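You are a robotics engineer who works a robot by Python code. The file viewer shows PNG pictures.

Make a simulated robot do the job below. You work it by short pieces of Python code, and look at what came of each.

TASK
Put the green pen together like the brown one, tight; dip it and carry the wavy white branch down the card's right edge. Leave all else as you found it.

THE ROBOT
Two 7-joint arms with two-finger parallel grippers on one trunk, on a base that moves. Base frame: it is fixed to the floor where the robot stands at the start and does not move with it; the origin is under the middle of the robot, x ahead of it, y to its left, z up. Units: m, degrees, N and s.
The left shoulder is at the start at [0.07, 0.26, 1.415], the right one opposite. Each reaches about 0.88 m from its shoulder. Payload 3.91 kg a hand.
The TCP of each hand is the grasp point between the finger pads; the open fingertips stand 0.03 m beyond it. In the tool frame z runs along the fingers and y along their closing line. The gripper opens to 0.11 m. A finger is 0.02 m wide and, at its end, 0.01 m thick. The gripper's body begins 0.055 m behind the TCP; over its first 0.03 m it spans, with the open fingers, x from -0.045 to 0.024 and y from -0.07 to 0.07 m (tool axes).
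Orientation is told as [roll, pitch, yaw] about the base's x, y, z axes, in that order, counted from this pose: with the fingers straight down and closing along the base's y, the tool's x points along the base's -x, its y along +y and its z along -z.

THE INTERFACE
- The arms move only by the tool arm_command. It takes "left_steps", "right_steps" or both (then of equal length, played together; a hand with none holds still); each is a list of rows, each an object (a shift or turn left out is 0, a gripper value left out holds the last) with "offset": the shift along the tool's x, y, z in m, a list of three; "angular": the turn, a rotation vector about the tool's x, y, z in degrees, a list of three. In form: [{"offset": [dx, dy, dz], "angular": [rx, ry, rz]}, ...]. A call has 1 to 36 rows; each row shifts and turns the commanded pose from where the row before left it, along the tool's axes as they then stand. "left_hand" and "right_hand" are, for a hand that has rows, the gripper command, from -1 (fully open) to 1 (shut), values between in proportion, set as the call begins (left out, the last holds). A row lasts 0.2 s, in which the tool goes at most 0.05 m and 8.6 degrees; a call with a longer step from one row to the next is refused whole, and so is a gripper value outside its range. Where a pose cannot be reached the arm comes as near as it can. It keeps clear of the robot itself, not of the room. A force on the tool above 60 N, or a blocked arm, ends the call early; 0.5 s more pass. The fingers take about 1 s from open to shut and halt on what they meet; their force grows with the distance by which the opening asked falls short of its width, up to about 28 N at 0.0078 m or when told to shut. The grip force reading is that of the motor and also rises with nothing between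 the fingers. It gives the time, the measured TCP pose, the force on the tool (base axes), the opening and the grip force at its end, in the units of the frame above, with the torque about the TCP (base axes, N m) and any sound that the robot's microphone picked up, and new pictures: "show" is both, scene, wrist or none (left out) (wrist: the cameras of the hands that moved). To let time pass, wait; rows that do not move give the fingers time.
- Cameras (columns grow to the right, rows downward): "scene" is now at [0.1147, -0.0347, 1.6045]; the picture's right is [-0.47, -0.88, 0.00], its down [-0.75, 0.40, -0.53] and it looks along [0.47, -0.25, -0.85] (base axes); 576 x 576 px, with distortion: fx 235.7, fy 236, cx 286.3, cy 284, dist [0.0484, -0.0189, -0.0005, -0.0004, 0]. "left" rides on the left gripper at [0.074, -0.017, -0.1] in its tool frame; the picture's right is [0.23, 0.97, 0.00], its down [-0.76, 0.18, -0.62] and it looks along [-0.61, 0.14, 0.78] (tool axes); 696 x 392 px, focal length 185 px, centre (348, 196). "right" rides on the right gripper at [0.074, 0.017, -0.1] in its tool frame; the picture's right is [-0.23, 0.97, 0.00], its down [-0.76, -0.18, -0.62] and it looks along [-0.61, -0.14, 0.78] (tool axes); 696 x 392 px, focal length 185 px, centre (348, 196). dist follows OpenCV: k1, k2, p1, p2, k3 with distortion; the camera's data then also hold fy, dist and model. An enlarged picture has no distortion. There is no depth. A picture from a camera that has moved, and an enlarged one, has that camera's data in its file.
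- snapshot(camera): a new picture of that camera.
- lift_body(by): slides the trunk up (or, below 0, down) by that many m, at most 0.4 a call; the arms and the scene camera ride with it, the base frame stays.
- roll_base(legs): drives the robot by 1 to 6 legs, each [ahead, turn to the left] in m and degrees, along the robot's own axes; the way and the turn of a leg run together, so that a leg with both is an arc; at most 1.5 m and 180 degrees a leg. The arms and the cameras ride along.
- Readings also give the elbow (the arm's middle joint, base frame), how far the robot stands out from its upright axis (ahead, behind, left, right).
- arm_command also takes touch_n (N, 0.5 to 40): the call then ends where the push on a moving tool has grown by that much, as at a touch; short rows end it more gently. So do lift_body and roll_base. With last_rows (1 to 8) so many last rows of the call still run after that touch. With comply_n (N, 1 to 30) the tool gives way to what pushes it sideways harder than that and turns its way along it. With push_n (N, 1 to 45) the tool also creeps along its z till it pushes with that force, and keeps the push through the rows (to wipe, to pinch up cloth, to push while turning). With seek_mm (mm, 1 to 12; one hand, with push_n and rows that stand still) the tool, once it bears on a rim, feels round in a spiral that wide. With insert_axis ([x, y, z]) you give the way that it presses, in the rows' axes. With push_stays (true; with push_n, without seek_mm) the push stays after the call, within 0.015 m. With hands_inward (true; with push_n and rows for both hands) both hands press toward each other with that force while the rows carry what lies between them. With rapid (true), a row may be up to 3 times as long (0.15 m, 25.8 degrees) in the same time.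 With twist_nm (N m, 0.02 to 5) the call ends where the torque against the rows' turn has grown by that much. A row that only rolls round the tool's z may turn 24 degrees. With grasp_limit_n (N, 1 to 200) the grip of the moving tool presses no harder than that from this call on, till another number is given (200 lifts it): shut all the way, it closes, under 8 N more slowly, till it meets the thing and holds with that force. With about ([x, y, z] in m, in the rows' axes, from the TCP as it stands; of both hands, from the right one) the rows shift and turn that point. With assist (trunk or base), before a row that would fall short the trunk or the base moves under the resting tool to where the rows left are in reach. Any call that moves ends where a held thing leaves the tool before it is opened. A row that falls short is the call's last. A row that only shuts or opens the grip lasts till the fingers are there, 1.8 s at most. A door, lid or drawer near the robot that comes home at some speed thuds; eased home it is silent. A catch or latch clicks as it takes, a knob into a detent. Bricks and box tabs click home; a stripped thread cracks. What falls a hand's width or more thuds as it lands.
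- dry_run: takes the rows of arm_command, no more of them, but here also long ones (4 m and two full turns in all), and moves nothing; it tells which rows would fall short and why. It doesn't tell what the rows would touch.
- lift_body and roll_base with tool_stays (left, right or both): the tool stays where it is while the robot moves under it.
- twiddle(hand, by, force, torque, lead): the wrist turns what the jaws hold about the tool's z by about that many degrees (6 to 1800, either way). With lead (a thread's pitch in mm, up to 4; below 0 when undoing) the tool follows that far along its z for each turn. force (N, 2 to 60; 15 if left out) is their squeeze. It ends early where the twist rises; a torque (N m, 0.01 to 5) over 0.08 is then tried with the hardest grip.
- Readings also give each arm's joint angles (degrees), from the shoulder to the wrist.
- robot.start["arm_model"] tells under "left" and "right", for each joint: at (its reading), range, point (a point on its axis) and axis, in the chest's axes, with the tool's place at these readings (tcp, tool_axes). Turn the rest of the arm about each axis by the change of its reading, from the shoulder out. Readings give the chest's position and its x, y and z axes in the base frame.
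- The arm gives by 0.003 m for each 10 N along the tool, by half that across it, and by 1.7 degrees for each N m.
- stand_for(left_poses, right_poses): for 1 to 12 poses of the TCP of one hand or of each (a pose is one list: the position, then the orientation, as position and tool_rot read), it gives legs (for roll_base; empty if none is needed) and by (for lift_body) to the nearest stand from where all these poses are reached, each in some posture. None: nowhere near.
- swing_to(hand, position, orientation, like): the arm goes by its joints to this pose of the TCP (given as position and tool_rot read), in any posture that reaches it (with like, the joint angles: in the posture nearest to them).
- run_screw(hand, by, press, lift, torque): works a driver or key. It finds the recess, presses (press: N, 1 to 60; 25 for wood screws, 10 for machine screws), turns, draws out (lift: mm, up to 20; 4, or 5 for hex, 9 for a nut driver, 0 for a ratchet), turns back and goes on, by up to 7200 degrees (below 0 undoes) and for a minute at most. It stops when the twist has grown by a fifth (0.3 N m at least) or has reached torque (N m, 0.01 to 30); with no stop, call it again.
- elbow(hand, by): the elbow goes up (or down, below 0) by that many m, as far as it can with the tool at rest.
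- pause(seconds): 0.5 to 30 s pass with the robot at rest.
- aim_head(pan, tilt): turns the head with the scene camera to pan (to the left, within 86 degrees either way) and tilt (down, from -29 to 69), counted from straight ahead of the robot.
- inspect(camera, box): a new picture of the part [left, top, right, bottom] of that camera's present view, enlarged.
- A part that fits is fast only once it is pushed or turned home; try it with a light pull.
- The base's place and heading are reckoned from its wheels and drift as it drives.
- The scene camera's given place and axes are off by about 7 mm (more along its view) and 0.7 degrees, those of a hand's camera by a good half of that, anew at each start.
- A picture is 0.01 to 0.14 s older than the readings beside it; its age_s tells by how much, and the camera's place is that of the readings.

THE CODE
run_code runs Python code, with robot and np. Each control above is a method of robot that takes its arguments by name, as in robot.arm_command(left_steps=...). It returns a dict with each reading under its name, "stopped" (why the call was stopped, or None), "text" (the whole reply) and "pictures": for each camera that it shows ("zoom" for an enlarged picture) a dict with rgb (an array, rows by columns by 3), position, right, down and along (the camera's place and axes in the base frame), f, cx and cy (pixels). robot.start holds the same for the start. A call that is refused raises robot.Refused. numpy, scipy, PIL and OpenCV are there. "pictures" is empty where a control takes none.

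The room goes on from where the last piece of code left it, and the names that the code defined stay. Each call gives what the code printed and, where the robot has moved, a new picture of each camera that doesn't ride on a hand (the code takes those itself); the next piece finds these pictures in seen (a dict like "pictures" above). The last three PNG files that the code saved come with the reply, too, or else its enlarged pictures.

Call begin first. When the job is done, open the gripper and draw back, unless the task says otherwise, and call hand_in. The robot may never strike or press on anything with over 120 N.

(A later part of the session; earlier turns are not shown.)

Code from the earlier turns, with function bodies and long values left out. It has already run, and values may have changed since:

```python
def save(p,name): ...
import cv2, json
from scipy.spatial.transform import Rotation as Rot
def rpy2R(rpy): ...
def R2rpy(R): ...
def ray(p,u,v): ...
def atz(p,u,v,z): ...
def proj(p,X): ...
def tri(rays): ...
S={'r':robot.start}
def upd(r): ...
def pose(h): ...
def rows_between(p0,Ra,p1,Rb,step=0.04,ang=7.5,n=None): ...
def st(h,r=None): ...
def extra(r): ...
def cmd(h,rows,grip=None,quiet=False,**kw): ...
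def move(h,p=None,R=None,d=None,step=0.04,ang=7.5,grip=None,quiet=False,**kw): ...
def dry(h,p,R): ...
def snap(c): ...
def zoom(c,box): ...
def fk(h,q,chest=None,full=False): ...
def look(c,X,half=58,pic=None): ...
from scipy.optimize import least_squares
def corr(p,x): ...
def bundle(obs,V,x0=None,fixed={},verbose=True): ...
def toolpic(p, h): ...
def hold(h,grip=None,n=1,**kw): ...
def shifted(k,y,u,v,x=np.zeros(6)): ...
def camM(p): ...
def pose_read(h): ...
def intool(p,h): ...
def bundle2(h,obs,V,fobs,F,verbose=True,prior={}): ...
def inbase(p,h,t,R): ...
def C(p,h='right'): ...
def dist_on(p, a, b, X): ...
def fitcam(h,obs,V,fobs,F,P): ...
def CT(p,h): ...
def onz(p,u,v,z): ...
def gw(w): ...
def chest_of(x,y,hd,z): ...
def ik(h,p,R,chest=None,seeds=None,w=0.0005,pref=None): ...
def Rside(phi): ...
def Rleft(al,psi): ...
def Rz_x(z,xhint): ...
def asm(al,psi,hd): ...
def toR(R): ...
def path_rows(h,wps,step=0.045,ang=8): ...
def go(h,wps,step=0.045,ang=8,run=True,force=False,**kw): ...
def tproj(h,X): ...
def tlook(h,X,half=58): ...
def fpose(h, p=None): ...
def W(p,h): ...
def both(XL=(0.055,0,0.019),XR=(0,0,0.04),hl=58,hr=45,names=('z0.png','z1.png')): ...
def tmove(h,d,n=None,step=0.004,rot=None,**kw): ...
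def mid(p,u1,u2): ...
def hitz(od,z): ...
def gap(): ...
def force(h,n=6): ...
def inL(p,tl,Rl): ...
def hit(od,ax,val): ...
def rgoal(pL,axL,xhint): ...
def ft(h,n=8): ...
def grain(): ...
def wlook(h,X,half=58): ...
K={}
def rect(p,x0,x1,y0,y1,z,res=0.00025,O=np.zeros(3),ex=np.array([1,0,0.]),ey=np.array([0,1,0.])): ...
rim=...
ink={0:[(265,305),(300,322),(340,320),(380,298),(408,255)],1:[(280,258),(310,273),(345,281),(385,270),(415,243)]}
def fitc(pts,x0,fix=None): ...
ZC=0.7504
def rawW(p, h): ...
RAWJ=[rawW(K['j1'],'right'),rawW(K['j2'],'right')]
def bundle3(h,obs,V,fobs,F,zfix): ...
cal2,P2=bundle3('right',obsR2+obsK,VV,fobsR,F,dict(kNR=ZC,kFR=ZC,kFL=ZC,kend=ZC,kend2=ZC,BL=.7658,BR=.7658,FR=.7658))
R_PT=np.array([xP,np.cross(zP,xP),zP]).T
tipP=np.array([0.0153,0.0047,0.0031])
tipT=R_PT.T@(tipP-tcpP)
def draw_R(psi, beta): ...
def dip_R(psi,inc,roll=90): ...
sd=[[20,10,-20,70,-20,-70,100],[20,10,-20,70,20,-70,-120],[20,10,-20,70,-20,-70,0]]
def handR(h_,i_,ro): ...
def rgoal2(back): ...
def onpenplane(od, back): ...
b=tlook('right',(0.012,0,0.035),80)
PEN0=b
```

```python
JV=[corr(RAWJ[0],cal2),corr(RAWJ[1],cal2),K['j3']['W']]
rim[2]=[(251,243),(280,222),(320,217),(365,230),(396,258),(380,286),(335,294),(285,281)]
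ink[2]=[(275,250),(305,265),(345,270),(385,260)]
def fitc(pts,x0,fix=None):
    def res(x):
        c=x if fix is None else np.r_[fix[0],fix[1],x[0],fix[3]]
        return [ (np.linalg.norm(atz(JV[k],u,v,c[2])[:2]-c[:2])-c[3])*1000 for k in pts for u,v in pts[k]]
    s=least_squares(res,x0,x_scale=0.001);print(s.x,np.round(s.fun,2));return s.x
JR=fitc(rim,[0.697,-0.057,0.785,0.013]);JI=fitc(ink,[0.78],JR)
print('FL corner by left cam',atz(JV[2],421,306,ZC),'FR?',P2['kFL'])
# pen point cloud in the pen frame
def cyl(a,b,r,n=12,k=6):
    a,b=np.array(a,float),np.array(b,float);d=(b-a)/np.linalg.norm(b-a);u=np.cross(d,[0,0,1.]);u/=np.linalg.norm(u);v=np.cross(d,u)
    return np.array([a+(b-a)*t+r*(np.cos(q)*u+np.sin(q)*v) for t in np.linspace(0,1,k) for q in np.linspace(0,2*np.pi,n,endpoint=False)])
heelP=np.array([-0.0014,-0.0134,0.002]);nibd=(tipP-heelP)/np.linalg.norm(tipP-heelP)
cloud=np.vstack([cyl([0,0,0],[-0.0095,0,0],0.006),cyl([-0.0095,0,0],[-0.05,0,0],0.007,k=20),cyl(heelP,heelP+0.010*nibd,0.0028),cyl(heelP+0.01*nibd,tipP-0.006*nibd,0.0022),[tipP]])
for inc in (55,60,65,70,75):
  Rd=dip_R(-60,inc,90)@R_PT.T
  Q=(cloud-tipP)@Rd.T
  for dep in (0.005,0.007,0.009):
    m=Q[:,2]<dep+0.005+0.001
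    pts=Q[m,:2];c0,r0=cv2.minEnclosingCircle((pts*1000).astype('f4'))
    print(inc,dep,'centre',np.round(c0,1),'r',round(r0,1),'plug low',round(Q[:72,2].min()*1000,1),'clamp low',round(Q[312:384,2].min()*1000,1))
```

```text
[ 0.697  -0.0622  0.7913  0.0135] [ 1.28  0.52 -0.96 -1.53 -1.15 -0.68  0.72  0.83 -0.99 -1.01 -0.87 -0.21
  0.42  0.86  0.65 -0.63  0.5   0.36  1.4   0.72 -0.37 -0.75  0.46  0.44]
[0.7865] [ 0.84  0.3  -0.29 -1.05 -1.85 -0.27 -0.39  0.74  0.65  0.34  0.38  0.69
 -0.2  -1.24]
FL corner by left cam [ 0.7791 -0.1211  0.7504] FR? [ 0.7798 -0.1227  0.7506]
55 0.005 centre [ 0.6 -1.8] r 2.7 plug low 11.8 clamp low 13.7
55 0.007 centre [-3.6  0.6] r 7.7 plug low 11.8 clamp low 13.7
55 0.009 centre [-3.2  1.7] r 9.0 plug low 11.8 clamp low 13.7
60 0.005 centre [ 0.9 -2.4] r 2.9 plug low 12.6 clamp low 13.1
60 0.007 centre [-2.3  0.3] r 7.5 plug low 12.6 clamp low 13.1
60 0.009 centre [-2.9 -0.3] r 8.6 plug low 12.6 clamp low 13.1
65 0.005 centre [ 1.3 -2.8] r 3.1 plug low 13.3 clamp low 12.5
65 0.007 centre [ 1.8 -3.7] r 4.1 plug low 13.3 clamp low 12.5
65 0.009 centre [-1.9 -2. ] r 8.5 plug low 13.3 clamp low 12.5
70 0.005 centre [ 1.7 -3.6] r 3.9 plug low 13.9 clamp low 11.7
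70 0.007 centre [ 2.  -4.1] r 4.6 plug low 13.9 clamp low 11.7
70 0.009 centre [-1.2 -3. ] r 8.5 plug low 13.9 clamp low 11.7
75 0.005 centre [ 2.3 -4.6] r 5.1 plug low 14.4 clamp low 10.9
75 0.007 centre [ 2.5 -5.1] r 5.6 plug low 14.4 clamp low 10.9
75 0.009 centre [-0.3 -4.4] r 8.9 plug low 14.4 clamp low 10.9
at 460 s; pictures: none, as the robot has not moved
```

```python
o,d=ray(PEN0['T'],336,40);tipT=o+d*((tipT-o)@d);print('tipT',tipT)
RD=draw_R(45,32)
mid1=rpy2R([0,-30,-20])
ok=go('right',[([0.66,-0.24,0.91],mid1),([0.65,-0.29,0.87],rpy2R([0,-15,-80])),(np.array([0.675,-0.283,0.785])-RD@tipT,RD)])
```

```text
tipT [0.0338 0.0026 0.0544]
DRY: right hand would fall short: row 34 (row 34: the arm would meet the robot's body; short by 0.002 m and 3.0 degrees; another posture of the arm reaches the last pose; with assist the robot looks for a place from which the rows are in reach)
at 460 s; pictures: scene
```

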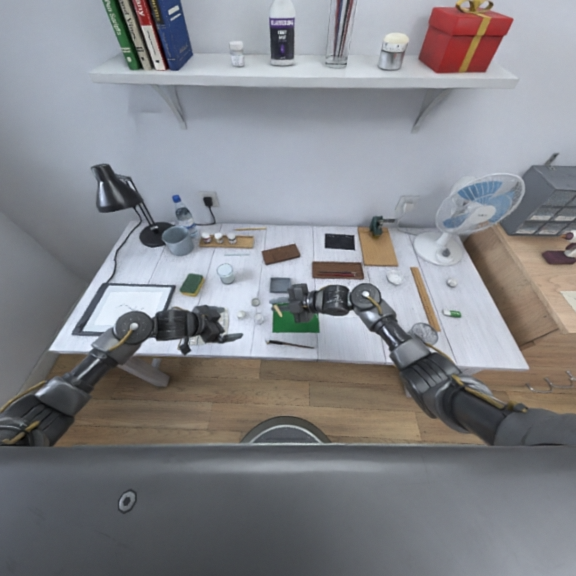

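```python
r=upd(robot.lift_body(by=0.025));print(r['trunk travel left (down, up)'])
for psi,beta in ((45,32),(45,28),(55,28),(35,28),(25,28),(65,28)):
    RD=draw_R(psi,beta);print(psi,beta,end=' ')
    rows=path_rows('right',[([0.66,-0.24,0.91],mid1),([0.65,-0.29,0.87],rpy2R([0,-15,-80])),(np.array([0.685,-0.283,0.77])-RD@tipT,RD),(np.array([0.635,-0.283,0.75])-RD@tipT,RD),(np.array([0.635,-0.283,0.79])-RD@tipT,RD)],0.06,10)
    print(len(rows),robot.dry_run(right_steps=rows)['text'])
```

```text
[-0.935, 0.005]
45 32 29 every row is in reach
45 28 30 every row is in reach
55 28 29 right hand would fall short: row 26 (row 26: the arm would meet the robot's body; short by 0.005 m and 4.0 degrees; another posture of the arm reaches the last pose; with assist the robot looks for a place from which the rows are in reach)
35 28 30 right hand would fall short: row 27 (row 27: the arm would meet the robot's body; short by 0.008 m and 10.0 degrees; another posture of the arm reaches the last pose; with assist the robot looks for a place from which the rows are in reach)
25 28 31 right hand would fall short: row 28 (row 28: the arm would meet the robot's body; short by 0.007 m and 10.0 degrees; another posture of the arm reaches the last pose; with assist the robot looks for a place from which the rows are in reach)
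65 28 28 right hand would fall short: row 26 (row 26: the arm would meet the robot's body; short by 0.012 m and 8.0 degrees; another posture of the arm reaches the last pose; with assist the robot looks for a place from which the rows are in reach)
at 461 s; pictures: scene
```

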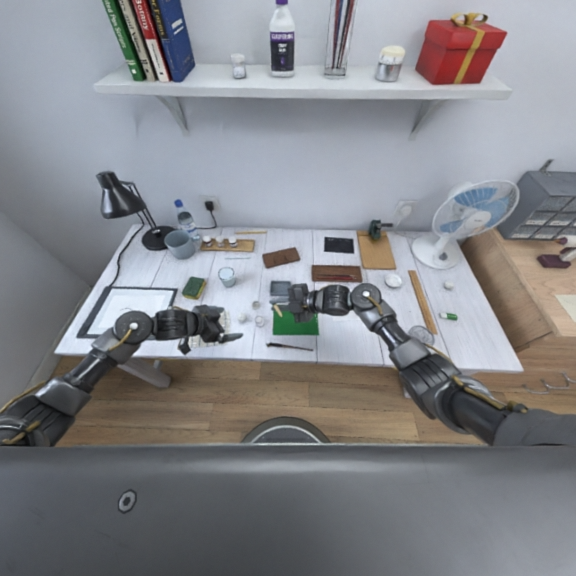

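```python
r=upd(robot.roll_base(legs=[[-0.045,0]]));print(r['robot x, y, heading'],r['chest position'])
RD=draw_R(45,29)
ok=go('right',[([0.64,-0.24,0.91],mid1),([0.65,-0.29,0.86],rpy2R([0,-15,-80])),(np.array([0.675,-0.283,0.785])-RD@tipT,RD)])
print(S['r']['right_elbow'])
b=tlook('right',tipT,100);b['W']=W(b,'right');save(b,'z0.png')
```

```text
[0.0991, -0.1322, -3.2] [0.1023, -0.1323, 1.4237]
DRY: right hand would fall short: row 34 (row 34: the arm would meet the robot's body; short by 0.004 m and 7.0 degrees; another posture of the arm reaches the last pose; with assist the robot looks for a place from which the rows are in reach)
[0.33, -0.4536, 1.09]
at 463 s; pictures: scene, z0.png
```

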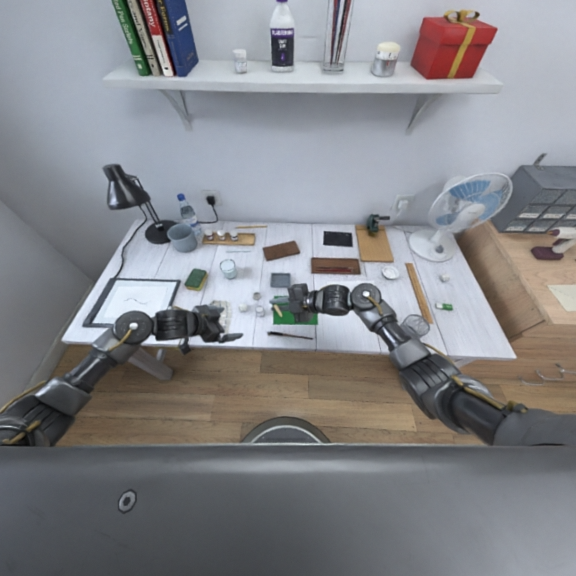

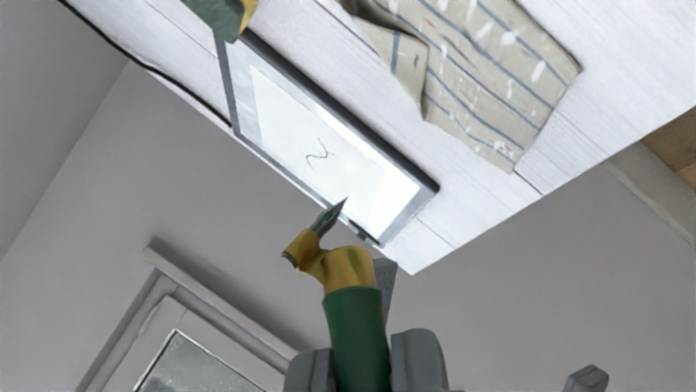

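```python
go('right',[([0.64,-0.24,0.91],mid1),([0.65,-0.29,0.85],rpy2R([0,-20,-50]))])
print(S['r']['right_elbow'])
r=upd(robot.elbow(hand='right',by=-0.05));st('right');print(r['right_elbow'])
RD=draw_R(45,29)
go('right',[(np.array([0.675,-0.283,0.785])-RD@tipT,RD)],run=False)
c=(np.array(S['r']['chest position']),np.array(S['r']['chest axes']).T)
print(ik('right',np.array([0.66,-0.285,ZC])-RD@tipT,RD,c,seeds=[sd[0]]))
```

```text
right t 468.5 p [0.65, -0.2898, 0.8521] rpy [0.1, -19.9, -49.8] F [-0.1, -1.0, -0.4] T [-0.01, 0.01, 0.01] w 0.0123 gf 25.4 q [24.6, -9.7, -33.6, 55.4, 49.2, -71.7, 32.8] stop: None
   > right joints allow a turn about the tool's z of: [0.0, -360.0]
[0.3377, -0.3259, 1.0992]
right t 469.4 p [0.65, -0.2902, 0.8522] rpy [0.1, -20.0, -49.8] F [-0.2, 0.8, -0.2] T [0.0, 0.05, -0.01] w 0.0123 gf 25.7 q [24.9, -3.1, -41.2, 60.6, 31.5, -78.5, 54.7] stop: None
[0.3393, -0.364, 1.0919]
DRY: every row is in reach
(array([ 18.,  -9.,   0.,  60.,   2., -70., 132.]), 0.0)
at 469 s; pictures: scene
```

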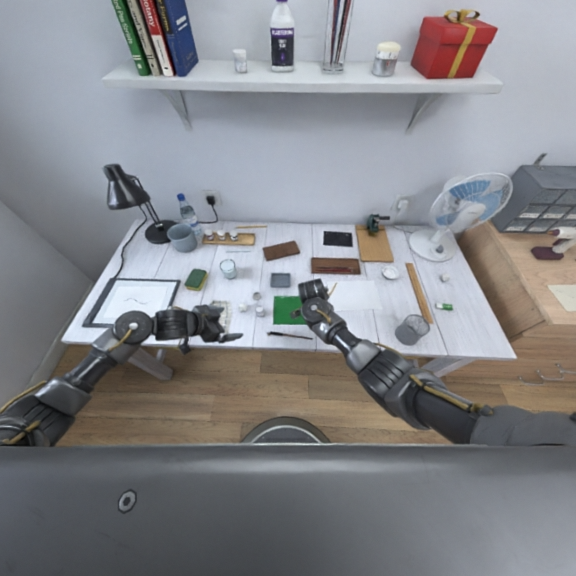

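```python
go('right',[(np.array([0.675,-0.283,0.785])-RD@tipT,RD)])
go('right',[(np.array([0.69,-0.283,0.752])-RD@tipT,RD),(np.array([0.63,-0.29,0.75])-RD@tipT,RD),(np.array([0.63,-0.29,0.78])-RD@tipT,RD)],step=0.01,run=False)
b=tlook('right',tipT,120);b['W']=W(b,'right');save(b,'z0.png')
s_=look('scene',[0.65,-0.3,0.8],45);save(s_,'z1.png')
```

```text
right t 473.1 p [0.6422, -0.3109, 0.8305] rpy [-0.1, 10.9, -135.0] F [0.4, -0.1, -0.7] T [0.04, -0.02, 0.0] w 0.0123 gf 25.3 q [19.3, -10.2, 0.1, 64.1, 7.6, -75.9, 127.0] stop: None
   > right joints allow a turn about the tool's z of: [0.0, -360.0]
DRY: every row is in reach
at 473 s; pictures: scene, z0.png, z1.png
```

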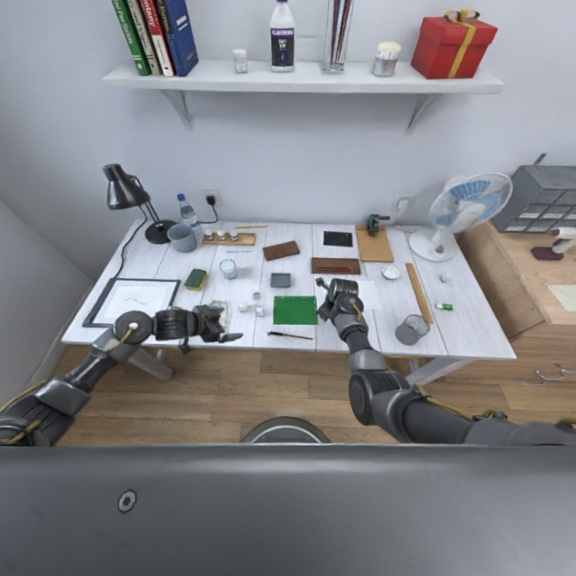

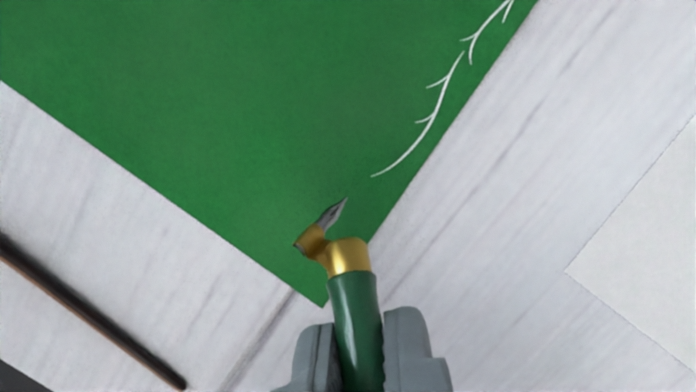

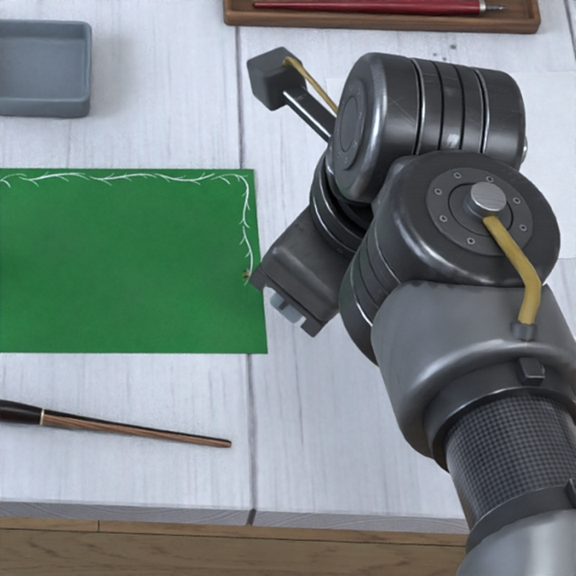

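```python
print('end',atz(b['W'],371,177,ZC),'NR',atz(b['W'],323,309,ZC))
go('left',[([0.60,-0.135,0.86],[0,-40,-62])],step=0.03)
t,R=fpose('right')
move('right',d=np.array([0.672,-0.281,0.757])-(t+R@tipT),step=0.007)
a=wlook('left',[0.672,-0.281,0.76],40);save(a,'z0.png')
b=tlook('right',tipT,58);b['W']=W(b,'right');save(b,'z1.png')
```

```text
end [ 0.6799 -0.2854  0.7504] NR [ 0.633  -0.2941  0.7504]
left t 475.0 p [0.5999, -0.1361, 0.8576] rpy [0.3, -40.0, -62.2] F [-0.5, -0.5, 0.9] T [0.04, -0.01, 0.01] w 0.1099 gf 0.1 q [19.9, 12.8, -42.3, 76.6, -36.4, -33.4, 22.2] stop: None
   > left joints allow a turn about the tool's z of: [270.0, -110.0]
right t 476.2 p [0.6388, -0.3095, 0.8044] rpy [0.0, 10.8, -134.9] F [0.0, -0.3, 0.0] T [-0.01, 0.01, 0.0] w 0.0123 gf 25.4 q [19.9, -9.8, 0.5, 58.4, 5.0, -70.7, 129.0] stop: None
   > right joints allow a turn about the tool's z of: [0.0, -360.0]
at 476 s; pictures: scene, z0.png, z1.png
```

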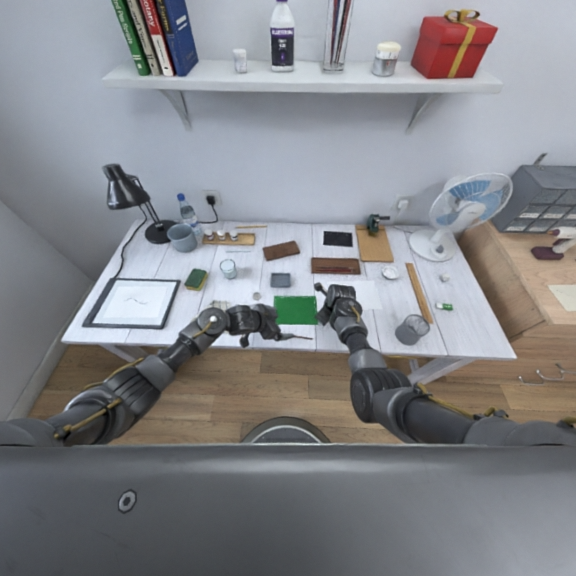

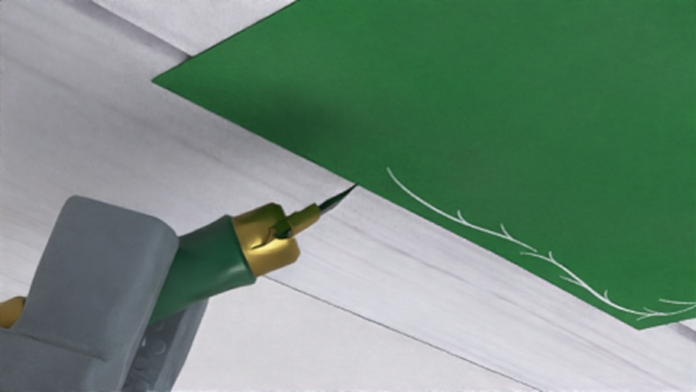

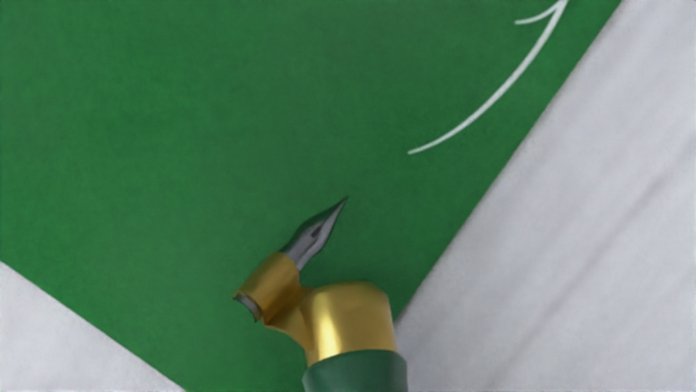

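```python
eL=atz(a['W'],388,168,ZC);eR=atz(b['W'],408,153,ZC);print(eL,eR,atz(a['W'],151,80,ZC))
o,d=ray(a['W'],357,184);X,e=tri([(o+eR-eL,d),ray(b['W'],348,196)]);print('tip',X,np.array(e)*1000)
t,R=fpose('right');print(R.T@(X-t),tipT)
def mforce(sec=2):
    r=upd(robot.pause(seconds=sec));return np.array(r['right_mean force'])
f0=mforce(4);print('zero',f0)
h=X[2]-ZC
move('right',d=[0,0,-(h-0.002)],step=0.001,quiet=True)
zrel=0.002
for i in range(9):
    f=mforce(2)-f0;print(round(zrel*1000,1),f,S['r']['right_position'])
    if f[2]>0.7: break
    move('right',d=[0,0,-0.0005],quiet=True);zrel-=0.0005
a=wlook('left',[0.672,-0.281,0.757],40);save(a,'z0.png')
b=tlook('right',tipT,58);b['W']=W(b,'right');save(b,'z1.png')
```

```text
[ 0.6792 -0.2814  0.7504] [ 0.6802 -0.285   0.7504] [ 0.6316 -0.2892  0.7504]
tip [ 0.6719 -0.2812  0.7583] [0.1837 0.1837]
[0.0338 0.0026 0.0537] [0.0338 0.0026 0.0544]
zero [ 0.19 -0.15 -0.36]
2.0 [-0.19  0.14  0.1 ] [0.6384, -0.3085, 0.7982]
1.5 [-0.1   0.08  0.06] [0.6386, -0.3085, 0.7979]
1.0 [-0.14 -0.07  0.14] [0.6387, -0.3085, 0.7977]
0.5 [-0.24 -0.02  0.3 ] [0.6387, -0.3092, 0.7953]
0.0 [-0.39  0.04  0.2 ] [0.6387, -0.3092, 0.7953]
-0.5 [-0.32 -0.28  2.44] [0.6387, -0.3092, 0.7949]
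at 496 s; pictures: scene, z0.png, z1.png
```

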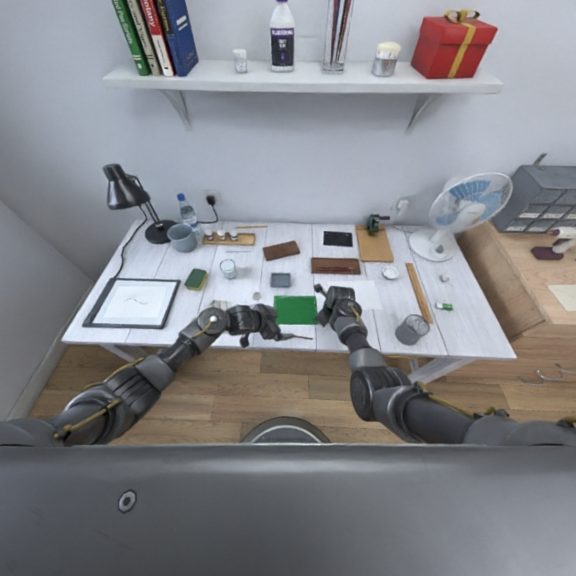

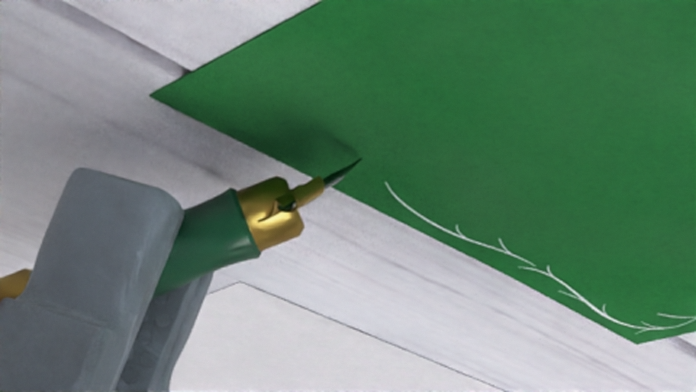

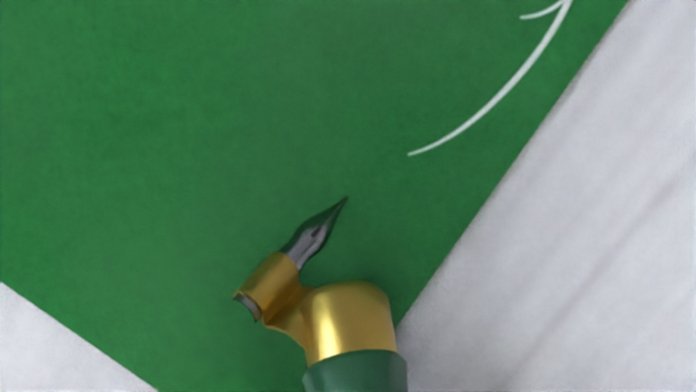

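```python
move('right',d=[0,0,0.0015],quiet=True);zrel+=0.0015
from scipy.interpolate import CubicSpline
aK=(P2['kNR']-P2['kFR']);aK[2]=0;aK/=np.linalg.norm(aK);bK=np.array([aK[1],-aK[0],0]);print(aK,bK)
dE=(P2['kend']-P2['kNR'])@bK*1000;sE=-(P2['kend']-P2['kNR'])@aK*1000;print('end from right edge',dE,'from near edge',sE)
# stem: s down the edge from the old end (mm), d from the right edge (mm)
stem=CubicSpline([-1.5,0,7.5,16,25,34,42],[dE-0.9,dE,14.0,10.4,6.2,9.3,12.4],bc_type=((1,0.62),(1,0.08)))
ss=np.linspace(-1.5,42,200);print(np.round(stem(np.arange(0,43,3)),1))
def cardvec(s,d): return (s*aK+(d-dE)*bK)/1000
tipT=np.array([0.0338,0.0026,0.0538])
def endpix(p):
    pass
b=tlook('right',tipT,58);b['W']=W(b,'right');save(b,'z1.png')
import matplotlib; matplotlib.use('Agg')
```

```text
[-0.9975  0.0702  0.    ] [0.0702 0.9975 0.    ]
end from right edge 11.649661655642552 from near edge 46.8750179315343
[11.6 13.1 13.9 13.8 12.7 11.   9.1  7.4  6.3  6.3  7.3  8.8 10.4 11.7
 12.4]
Traceback (most recent call last):
  File "code105", line 14, in <module>
    import matplotlib; matplotlib.use('Agg')
    ^^^^^^^^^^^^^^^^^
ModuleNotFoundError: No module named 'matplotlib'
at 496 s; pictures: scene, z1.png
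```

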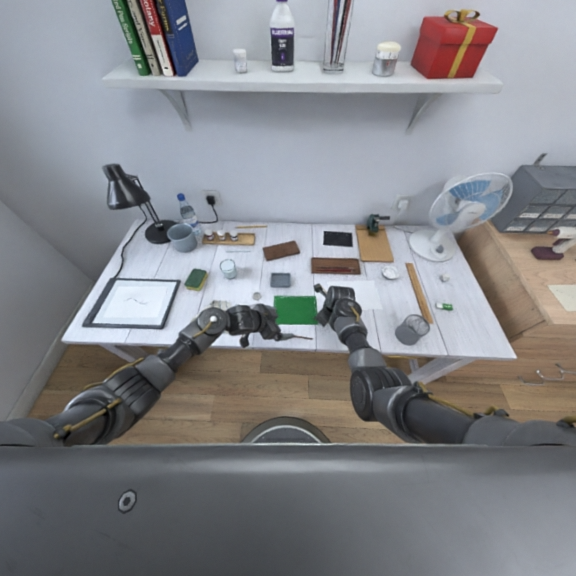

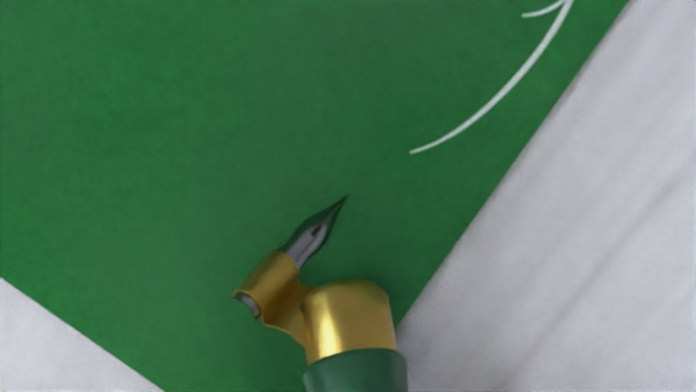

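```python
def tip_to_end(p,uv_tip,uv_end,hgt):
    R=pose('right')[1];o,d=ray(p['T'],*uv_tip);tp=o+d*((tipT-o)@d)
    o,d=ray(p['T'],*uv_end);o,d,tp=R@o,R@d,R@tp
    E=o+d*(tp[2]-hgt-o[2])/d[2];return E-tp
dv=tip_to_end(b,(348,194),(410,152),0.001);print(dv*1000)
cur=cardvec(0,stem(0))
move('right',d=[dv[0],dv[1],0],step=0.002,quiet=True)
f0=mforce(4);print('zero',f0)
for i in range(10):
    move('right',d=[0,0,-0.00025],quiet=True);zrel-=0.00025
    f=mforce(1.5)-f0;print(round(zrel*1000,2),f)
    if f[2]>0.9: break
b=tlook('right',tipT,58);save(b,'z0.png')
log=[]
for s in np.arange(3,42.1,3):
    nx=cardvec(s,stem(s));move('right',d=nx-cur,step=0.0015,quiet=True);cur=nx
    f=mforce(1.5)-f0;log.append((s,zrel,f[2]));print(s,round(zrel*1000,2),f)
    dz=float(np.clip((f[2]-1.2)/4.0*0.001,-0.0003,0.0006))
    if abs(f[2]-1.2)>0.8:
        move('right',d=[0,0,dz],quiet=True);zrel+=dz
b=tlook('right',tipT,100);b['W']=W(b,'right');save(b,'z1.png')
move('right',d=[0,0,0.003],step=0.001);zrel+=0.003
print('zero',mforce(4))
```

```text
[ 8.678  -4.2321 -1.    ]
zero [-0.17  0.06 -0.26]
0.75 [0.33 0.03 0.01]
0.5 [ 0.08 -0.16  0.01]
0.25 [ 0.36  0.09 -0.01]
0.0 [ 0.24 -0.29 -0.01]
-0.25 [ 0.35 -0.01 -0.51]
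-0.5 [ 0.34 -0.1  -0.08]
-0.75 [ 0.2  -0.19  0.39]
-1.0 [ 0.25 -0.38  0.11]
-1.25 [-0.23 -0.4   2.34]
3.0 -1.25 [-0.04 -0.11  1.35]
6.0 -1.25 [0.71 0.2  1.26]
9.0 -1.25 [0.55 0.16 0.82]
12.0 -1.25 [ 0.16 -0.07  0.88]
15.0 -1.25 [0.14 0.25 1.64]
18.0 -1.25 [ 0.33 -0.3   1.17]
21.0 -1.25 [1.05 0.29 2.54]
24.0 -0.92 [ 0.46 -0.08  1.19]
27.0 -0.92 [0.36 0.07 0.49]
30.0 -0.92 [ 0.   -0.27  0.75]
33.0 -0.92 [ 0.04 -0.24  0.92]
36.0 -0.92 [0.48 0.25 0.88]
39.0 -0.92 [ 0.3  -0.27  0.54]
42.0 -0.92 [-0.14 -0.3   0.83]
right t 551.7 p [0.6058, -0.3106, 0.7987] rpy [0.1, 10.7, -134.9] F [0.5, -0.4, -0.7] T [0.03, 0.02, 0.02] w 0.0123 gf 25.8 q [14.0, -9.3, -0.7, 65.9, 3.8, -72.5, 130.3] stop: None
   > right joints allow a turn about the tool's z of: [0.0, -360.0]
zero [ 0.   -0.07 -0.27]
at 556 s; pictures: scene, z0.png, z1.png
```

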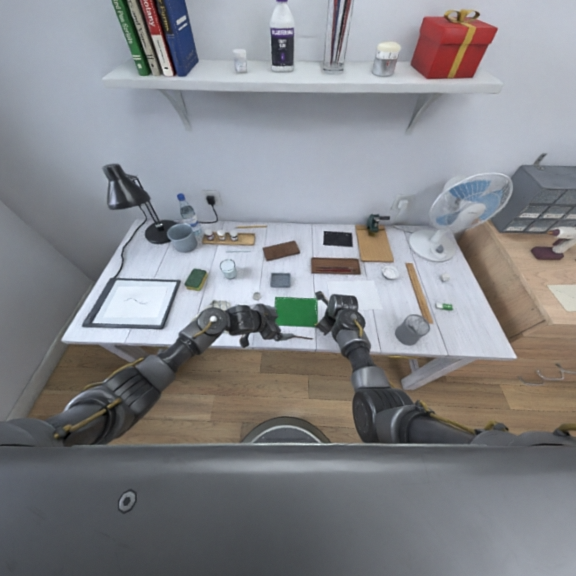

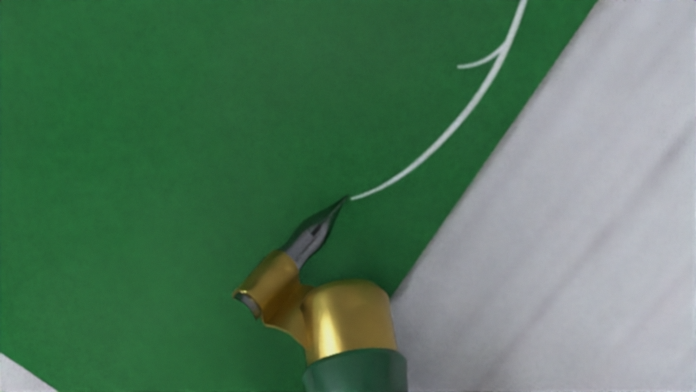

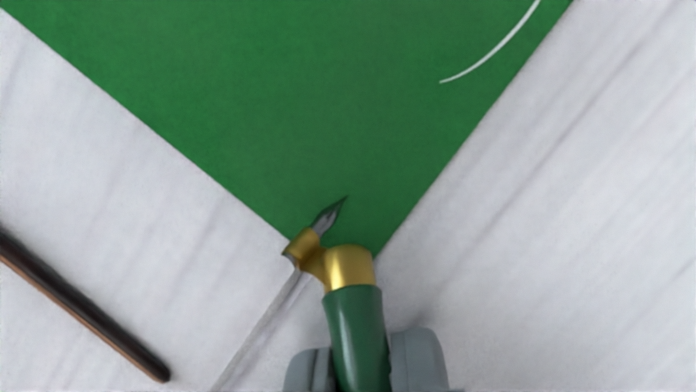

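```python
dv=tip_to_end(b,(347,195),(439,82),0.0);print('tip from end: s',-dv@aK*1000,'d',dE-dv@bK*1000,'E',atz(b['W'],439,82,ZC))
qDraw=S['r']['right_joint angles']
move('right',d=[0,0,0.035],step=0.012,quiet=True)
go('left',[([0.625,0.06,0.895],[0,-40,-55])],step=0.03)
RP=dip_R(-60,65,90);JT=np.array([JR[0]+0.001,JR[1]+0.002,0.0])
wps=[([0.65,-0.27,0.85],rpy2R([0,-20,-50])),([0.65,-0.17,0.88],rpy2R([0,-25,20])),(JT+[0,0,0.83]-RP@tipT,RP)]
go('right',wps+[(JT+[0,0,0.776]-RP@tipT,RP)],run=False)
```

```text
tip from end: s 29.841553929767972 d 14.59706453811194 E [ 0.668  -0.2845  0.7504]
left t 558.9 p [0.6238, 0.058, 0.8954] rpy [0.0, -40.0, -55.0] F [0.0, 1.0, -0.4] T [-0.01, 0.02, -0.02] w 0.1099 gf 0.0 q [16.1, 32.4, -29.6, 86.6, -48.2, -24.2, 32.5] stop: None
   > left joints allow a turn about the tool's z of: [230.0, -180.0]
DRY: every row is in reach
at 559 s; pictures: scene
```

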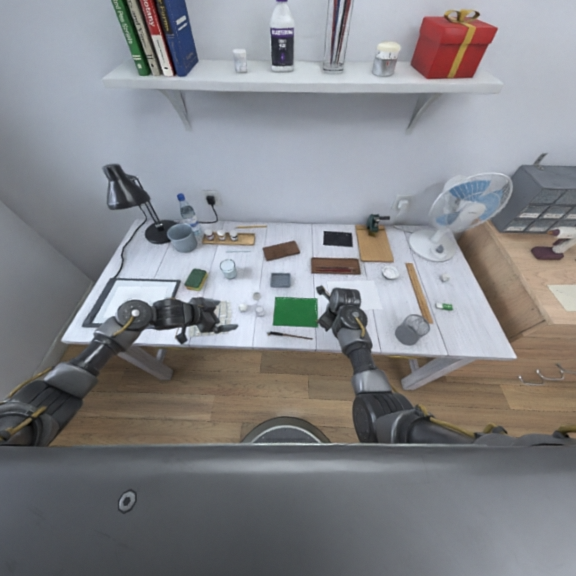

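```python
go('left',[([0.66,-0.15,0.87],[0,-20,-30])],step=0.03)
a=wlook('left',[0.69,-0.21,0.75],150);save(a,'z0.png')
b=tlook('right',tipT+[0.02,0,0.02],170);b['W']=W(b,'right');save(b,'z1.png')
```

```text
left t 560.9 p [0.6613, -0.1499, 0.8701] rpy [-0.2, -19.8, -29.9] F [0.5, -0.2, -0.3] T [-0.02, -0.02, -0.03] w 0.1099 gf 0.3 q [30.4, 0.1, -41.5, 62.8, -33.9, -62.1, 47.5] stop: None
   > left joints allow a turn about the tool's z of: [320.0, -70.0]
at 561 s; pictures: scene, z0.png, z1.png
```

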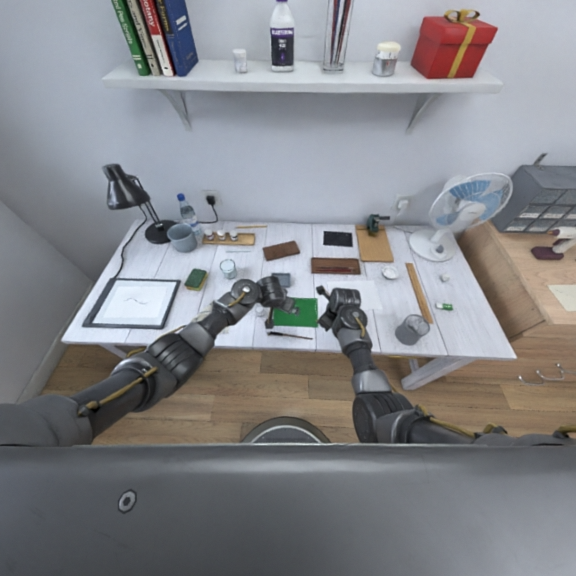

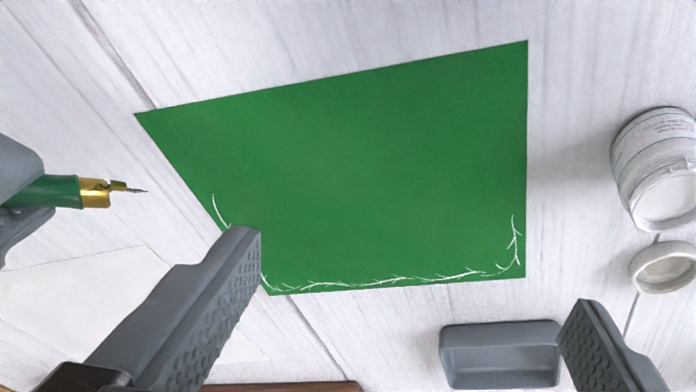

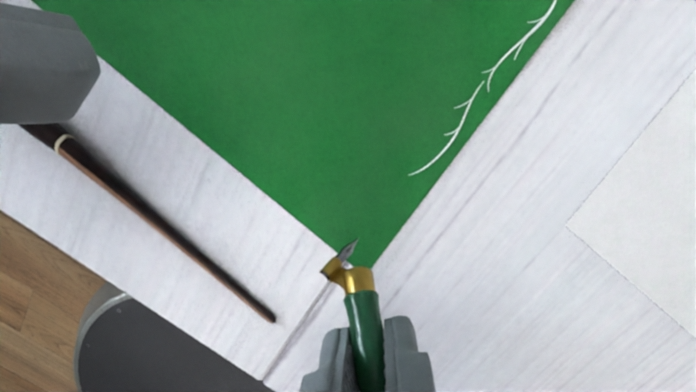

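```python
Cn={n:atz(a['W'],u,v,ZC) for n,(u,v) in dict(NR=(133,113),NL=(528,40),FL=(525,277),FR=(269,294),E=(213,193)).items()}
print(Cn)
print('old',P2['kNR'],P2['kFR'],P2['kFL'],P2['kend'])
v=Cn['FR']-Cn['NR'];print('heading now',np.degrees(np.arctan2(v[1],v[0])),np.degrees(np.arctan2(*(Cn['NL']-Cn['NR'])[1::-1]))-90,'old',np.degrees(np.arctan2(-aK[1],-aK[0])))
print('E by right',atz(b['W'],408,175,ZC),'edge',atz(b['W'],372,267,ZC),atz(b['W'],573,0,ZC))
```

```text
{'NR': array([ 0.6216, -0.2887,  0.7504]), 'NL': array([ 0.6413, -0.111 ,  0.7504]), 'FL': array([ 0.7742, -0.1255,  0.7504]), 'FR': array([ 0.7532, -0.303 ,  0.7504]), 'E': array([ 0.6691, -0.2823,  0.7504])}
old [ 0.6343 -0.2928  0.7502] [ 0.7675 -0.3022  0.7503] [ 0.7798 -0.1227  0.7506] [ 0.6819 -0.2845  0.7505]
heading now -6.205581230037268 -6.347908375140051 old -4.025727703348284
E by right [ 0.6686 -0.2849  0.7504] edge [ 0.6267 -0.2922  0.7504] [ 0.7473 -0.3049  0.7504]
at 561 s; pictures: none, as the robot has not moved
```

```python
RH=rpy2R([0,-32,-38]);CH=np.array([0.695,-0.165,ZC])
tH=CH-RH@np.array([0.008,0,0.03])
for ch in [(0.102,-0.132,-3.2,1.424),(0.102,-0.132,-8,1.41),(0.102,-0.132,-10,1.40),(0.09,-0.132,-6,1.39)]:
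    c=chest_of(*ch)
    print(ch,'\n  L',ik('left',tH,RH,c,seeds=[[30,0,-40,50,-30,-50,40]]),'\n  draw',ik('right',np.array([0.635,-0.285,ZC])-RD@tipT,RD,c,seeds=[qDraw],pref=qDraw),'\n  dip',ik('right',JT+[0,0,0.777]-RP@tipT,RP,c,seeds=[[30,-5,-50,50,-10,-40,-16]],pref=[30,0,-40,70,0,-50,0]))
```

```text
(0.102, -0.132, -3.2, 1.424) 
  L (array([ 32.,  -7., -41.,  31., -12., -27.,  17.]), 0.0) 
  draw (array([ 13.,  -9.,   0.,  66.,   4., -72., 130.]), 0.0) 
  dip (array([ 36., -11., -51.,  35., -19., -26., -12.]), 0.0)
(0.102, -0.132, -8, 1.41) 
  L (array([ 26.,   0., -37.,  48., -13., -36.,  20.]), 0.0) 
  draw (array([ 16., -11.,  -5.,  64.,   4., -73., 131.]), 0.0) 
  dip (array([ 40., -17., -56.,  27., -20., -22.,  -9.]), 0.0)
(0.102, -0.132, -10, 1.4) 
  L (array([ 23.,   2., -33.,  55., -14., -40.,  18.]), 0.0) 
  draw (array([ 17., -11.,  -7.,  64.,   3., -75., 131.]), 0.0) 
  dip (array([ 41., -19., -58.,  26., -22., -22.,  -8.]), 0.0)
(0.09, -0.132, -6, 1.39) 
  L (array([ 27.,  -2., -34.,  48., -15., -38.,  16.]), 0.0) 
  draw (array([ 16., -10.,  -4.,  68.,   4., -77., 131.]), 0.0) 
  dip (array([ 40., -12., -56.,  36., -23., -27.,  -4.]), 0.0)
at 561 s; pictures: none, as the robot has not moved
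```

```python
ok=go('left',[(tH+[0,0,0.03],RH)],grip=gw(0.05),step=0.03)
ok=go('left',[(pose('left')[0]+tH+[0,0,0.007]-fpose('left')[0],RH)],step=0.006,touch_n=3)
go('left',[(pose('left')[0]+[0.012,0,-0.012],RH)],run=False)
move('left',d=[0,0,-0.012],step=0.0006,touch_n=2.5)
r=upd(robot.pause(seconds=1.5));print(r['left_mean force'],fpose('left')[0])
s_=look('scene',[0.68,-0.2,0.76],50);save(s_,'z0.png')
save(snap('left'),'z1.png')
```

```text
left t 562.4 p [0.6875, -0.1601, 0.8101] rpy [0.0, -32.0, -38.0] F [-0.2, -0.1, -0.5] T [0.0, 0.0, -0.01] w 0.05 gf 0.1 q [32.9, -0.2, -53.0, 45.3, -17.7, -33.2, 34.7] stop: None
   > left joints allow a turn about the tool's z of: [300.0, -70.0]
left t 563.8 p [0.6874, -0.1596, 0.7873] rpy [-0.1, -32.2, -37.8] F [0.2, -0.3, 0.3] T [-0.01, 0.01, 0.0] w 0.05 gf 0.0 q [33.9, -3.1, -53.5, 35.7, -15.4, -26.8, 32.5] stop: None
   > left joints allow a turn about the tool's z of: [290.0, -70.0]
DRY: every row is in reach
left t 567.3 p [0.6887, -0.1591, 0.7811] rpy [-0.1, -32.2, -37.8] F [-0.4, 0.2, 0.6] T [0.04, -0.02, 0.01] w 0.05 gf 0.0 q [34.6, -4.5, -53.5, 31.6, -14.8, -24.4, 31.7] stop: stopped in row 15 (left hand): the force on the tool changed by as much as was asked; the commanded pose now lies on the row's line, as far along as the tool got
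   > left joints allow a turn about the tool's z of: [290.0, -70.0]
   > stopped in row 15 (left hand): the force on the tool changed by as much as was asked; the commanded pose now lies on the row's line, as far along as the tool got
[0.12, 0.0, 0.58] [ 0.6885 -0.1586  0.7808]
at 569 s; pictures: scene, z0.png, z1.png
```

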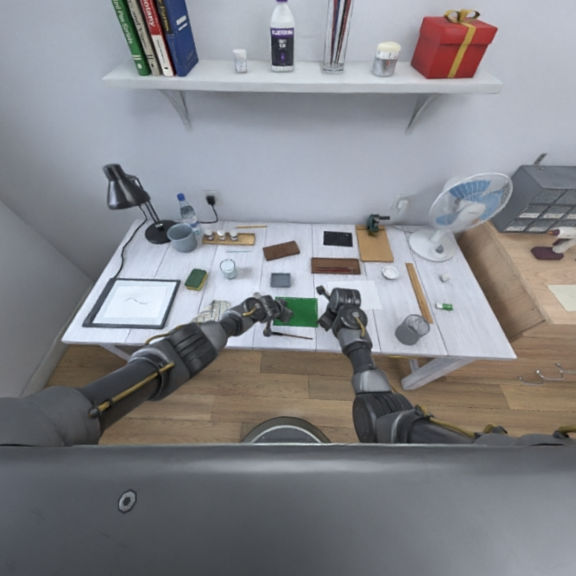

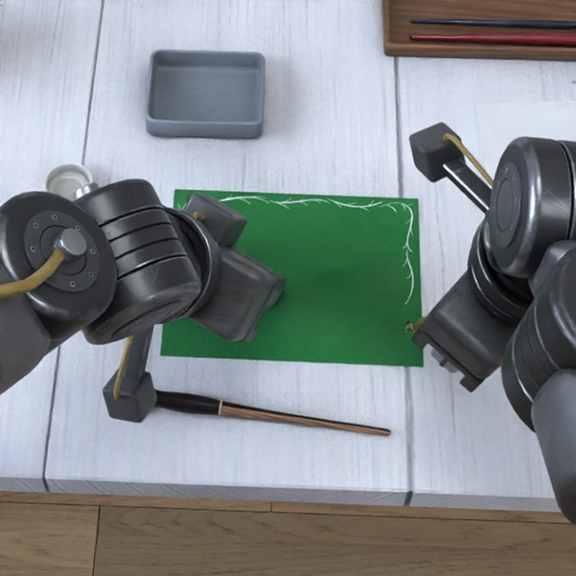

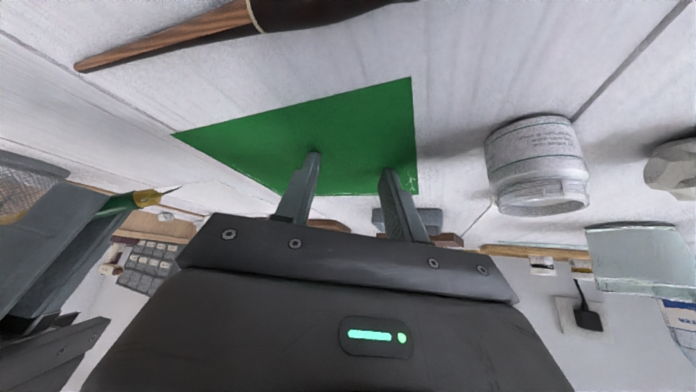

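```python
move('left',d=[0,0,-0.0008],quiet=True)
r=upd(robot.pause(seconds=1.5));print(r['left_mean force'])
t,R=pose('left')
move('left',d=[0.0078,-0.0003,0],R=Rot.from_euler('z',2.2,degrees=True).as_matrix()@R,step=0.001)
r=upd(robot.pause(seconds=1.5));print(r['left_mean force'])
tHold,RHold=fpose('left');print(tHold)
move('left',d=[0,0,0.012],step=0.002,quiet=True)
b=tlook('right',tipT+[0.02,0,0.02],170);b['W']=W(b,'right');save(b,'z1.png')
```

```text
[-0.03, -0.34, 0.48]
left t 572.6 p [0.6954, -0.159, 0.7814] rpy [0.0, -32.1, -36.2] F [-0.7, 0.2, 1.9] T [0.08, -0.04, 0.03] w 0.05 gf 0.1 q [35.7, -6.1, -52.8, 28.0, -13.7, -23.4, 31.8] stop: None
   > left joints allow a turn about the tool's z of: [300.0, -70.0]
[-0.02, -0.03, 0.81]
[ 0.696  -0.159   0.7807]
at 576 s; pictures: scene, z1.png
```

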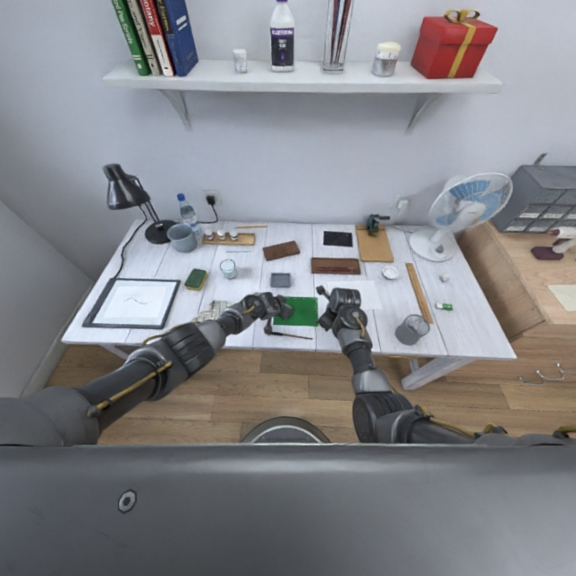

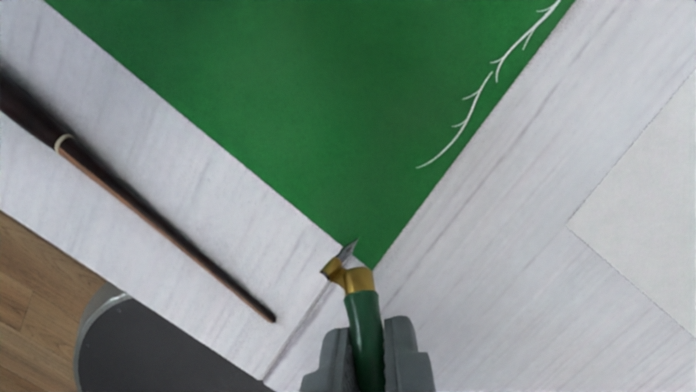

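```python
E1=atz(b['W'],416,168,ZC);e1,e2=atz(b['W'],375,265,ZC),atz(b['W'],576,0,ZC);print(E1,np.degrees(np.arctan2(*(e2-e1)[1::-1])))
def press_left(target=4.0,maxn=8):
    for i in range(maxn):
        r=hold('left',None,3,quiet=True);f=r['left_mean force'][2]
        if f>target-0.7: break
        move('left',d=[0,0,-float(np.clip((target-f)*0.0003,0.0005,0.001))],quiet=True)
    print('left press',r['left_mean force'],i)
move('left',d=[-0.003,0,-0.010],step=0.002,quiet=True)
press_left(3.5)
need=np.array([0.6802,-0.285,ZC])-E1;dh=-4.0-np.degrees(np.arctan2(*(e2-e1)[1::-1]));print(need,dh)
t,R=pose('left');Rz_=Rot.from_euler('z',dh,degrees=True).as_matrix();arm=np.array([0.70,-0.165,ZC])-E1
dd=need+Rz_@arm-arm;dd[2]=0;print(dd)
move('left',d=dd,R=Rz_@R,step=0.001)
press_left(4.5)
tHold,RHold=fpose('left');print(tHold)
b=tlook('right',tipT+[0.02,0,0.02],170);b['W']=W(b,'right');save(b,'z1.png')
```

```text
[ 0.6728 -0.2861  0.7504] -6.11841165453609
left press [-0.52, 0.56, 2.98] 4
[0.0074 0.0011 0.    ] 2.1184116545360903
[0.0029 0.0021 0.    ]
left t 583.6 p [0.695, -0.1578, 0.7803] rpy [0.0, -32.3, -33.9] F [-1.2, -0.2, 3.6] T [-0.02, 0.01, 0.0] w 0.0497 gf 0.2 q [35.0, -6.0, -52.3, 29.0, -12.0, -24.6, 32.4] stop: None
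   > left joints allow a turn about the tool's z of: [300.0, -60.0]
left press [-1.33, 1.41, 6.15] 1
[ 0.6953 -0.1572  0.7802]
at 585 s; pictures: scene, z1.png
```

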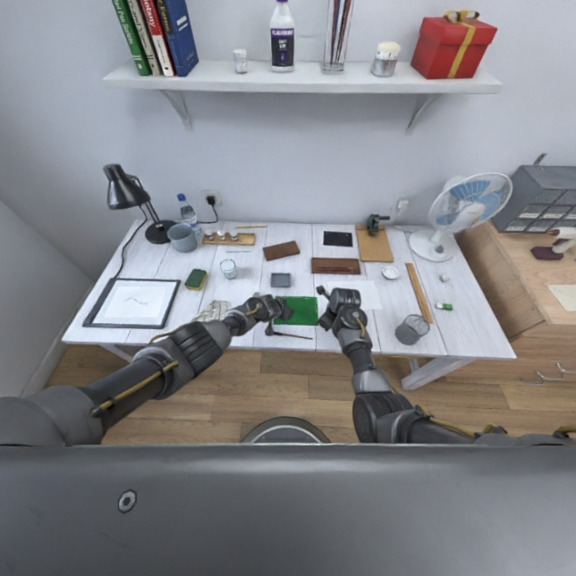

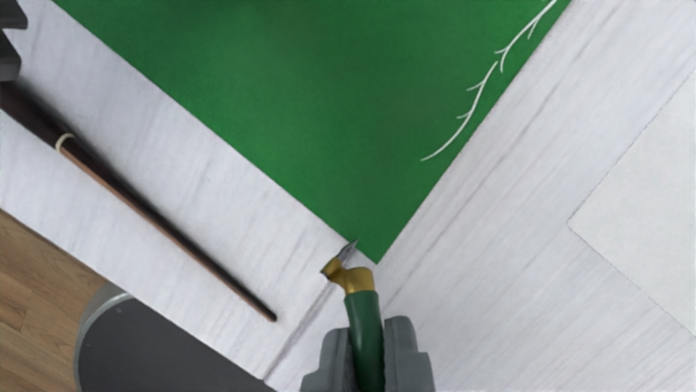

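```python
E1=atz(b['W'],420,161,ZC);NR1=atz(b['W'],377,264,ZC);e2=atz(b['W'],571,0,ZC);print(E1,NR1,np.degrees(np.arctan2(*(e2-NR1)[1::-1])))
aK=NR1-e2;aK/=np.linalg.norm(aK);bK=np.array([aK[1],-aK[0],0]);print('d',(E1-NR1)@bK*1000,'s',-(E1-NR1)@aK*1000)
def tipW():
    t,R=fpose('right');return t+R@tipT
def find_end(p,guess,rad=45):
    # lowest (nearest) pixel of the white branch near the guess
    im=p['rgb'].astype(float);m=(im[...,0]>110)&(im[...,1]>130)
    u0,v0=proj(p['W'],guess);vs,us=np.nonzero(m)
    k=(np.hypot(us-u0,vs-v0)<rad)
    pts=np.array([atz(p['W'],u,v,ZC) for u,v in zip(us[k],vs[k])]);ok=((pts-guess)@bK>-0.007)&((pts-guess)@aK<0.003)
    i=np.argmax(np.where(ok,pts@aK+0.5*pts@bK,-9));return us[k][i],vs[k][i]
go('right',[(pose('right')[0]+E1+0.006*aK+[0,0,0.004]-tipW(),RD)],step=0.012)
a=wlook('left',E1+[0,0,0.003],30);save(a,'z0.png')
b=tlook('right',tipT,58);b['W']=W(b,'right');save(b,'z1.png');print(find_end(b,E1))
```

```text
[ 0.6747 -0.2865  0.7504] [ 0.628  -0.2938  0.7504] -5.157330477143804
d 11.407512141732402 s 45.883992319730474
right t 586.6 p [0.6365, -0.3142, 0.8004] rpy [0.0, 10.7, -134.9] F [-0.1, 0.0, -0.6] T [-0.02, -0.01, 0.01] w 0.0123 gf 25.9 q [19.7, -8.9, 0.4, 57.9, 2.3, -70.3, 131.5] stop: None
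   > right joints allow a turn about the tool's z of: [10.0, -360.0]
(np.int64(387), np.int64(155))
at 587 s; pictures: scene, z0.png, z1.png
```

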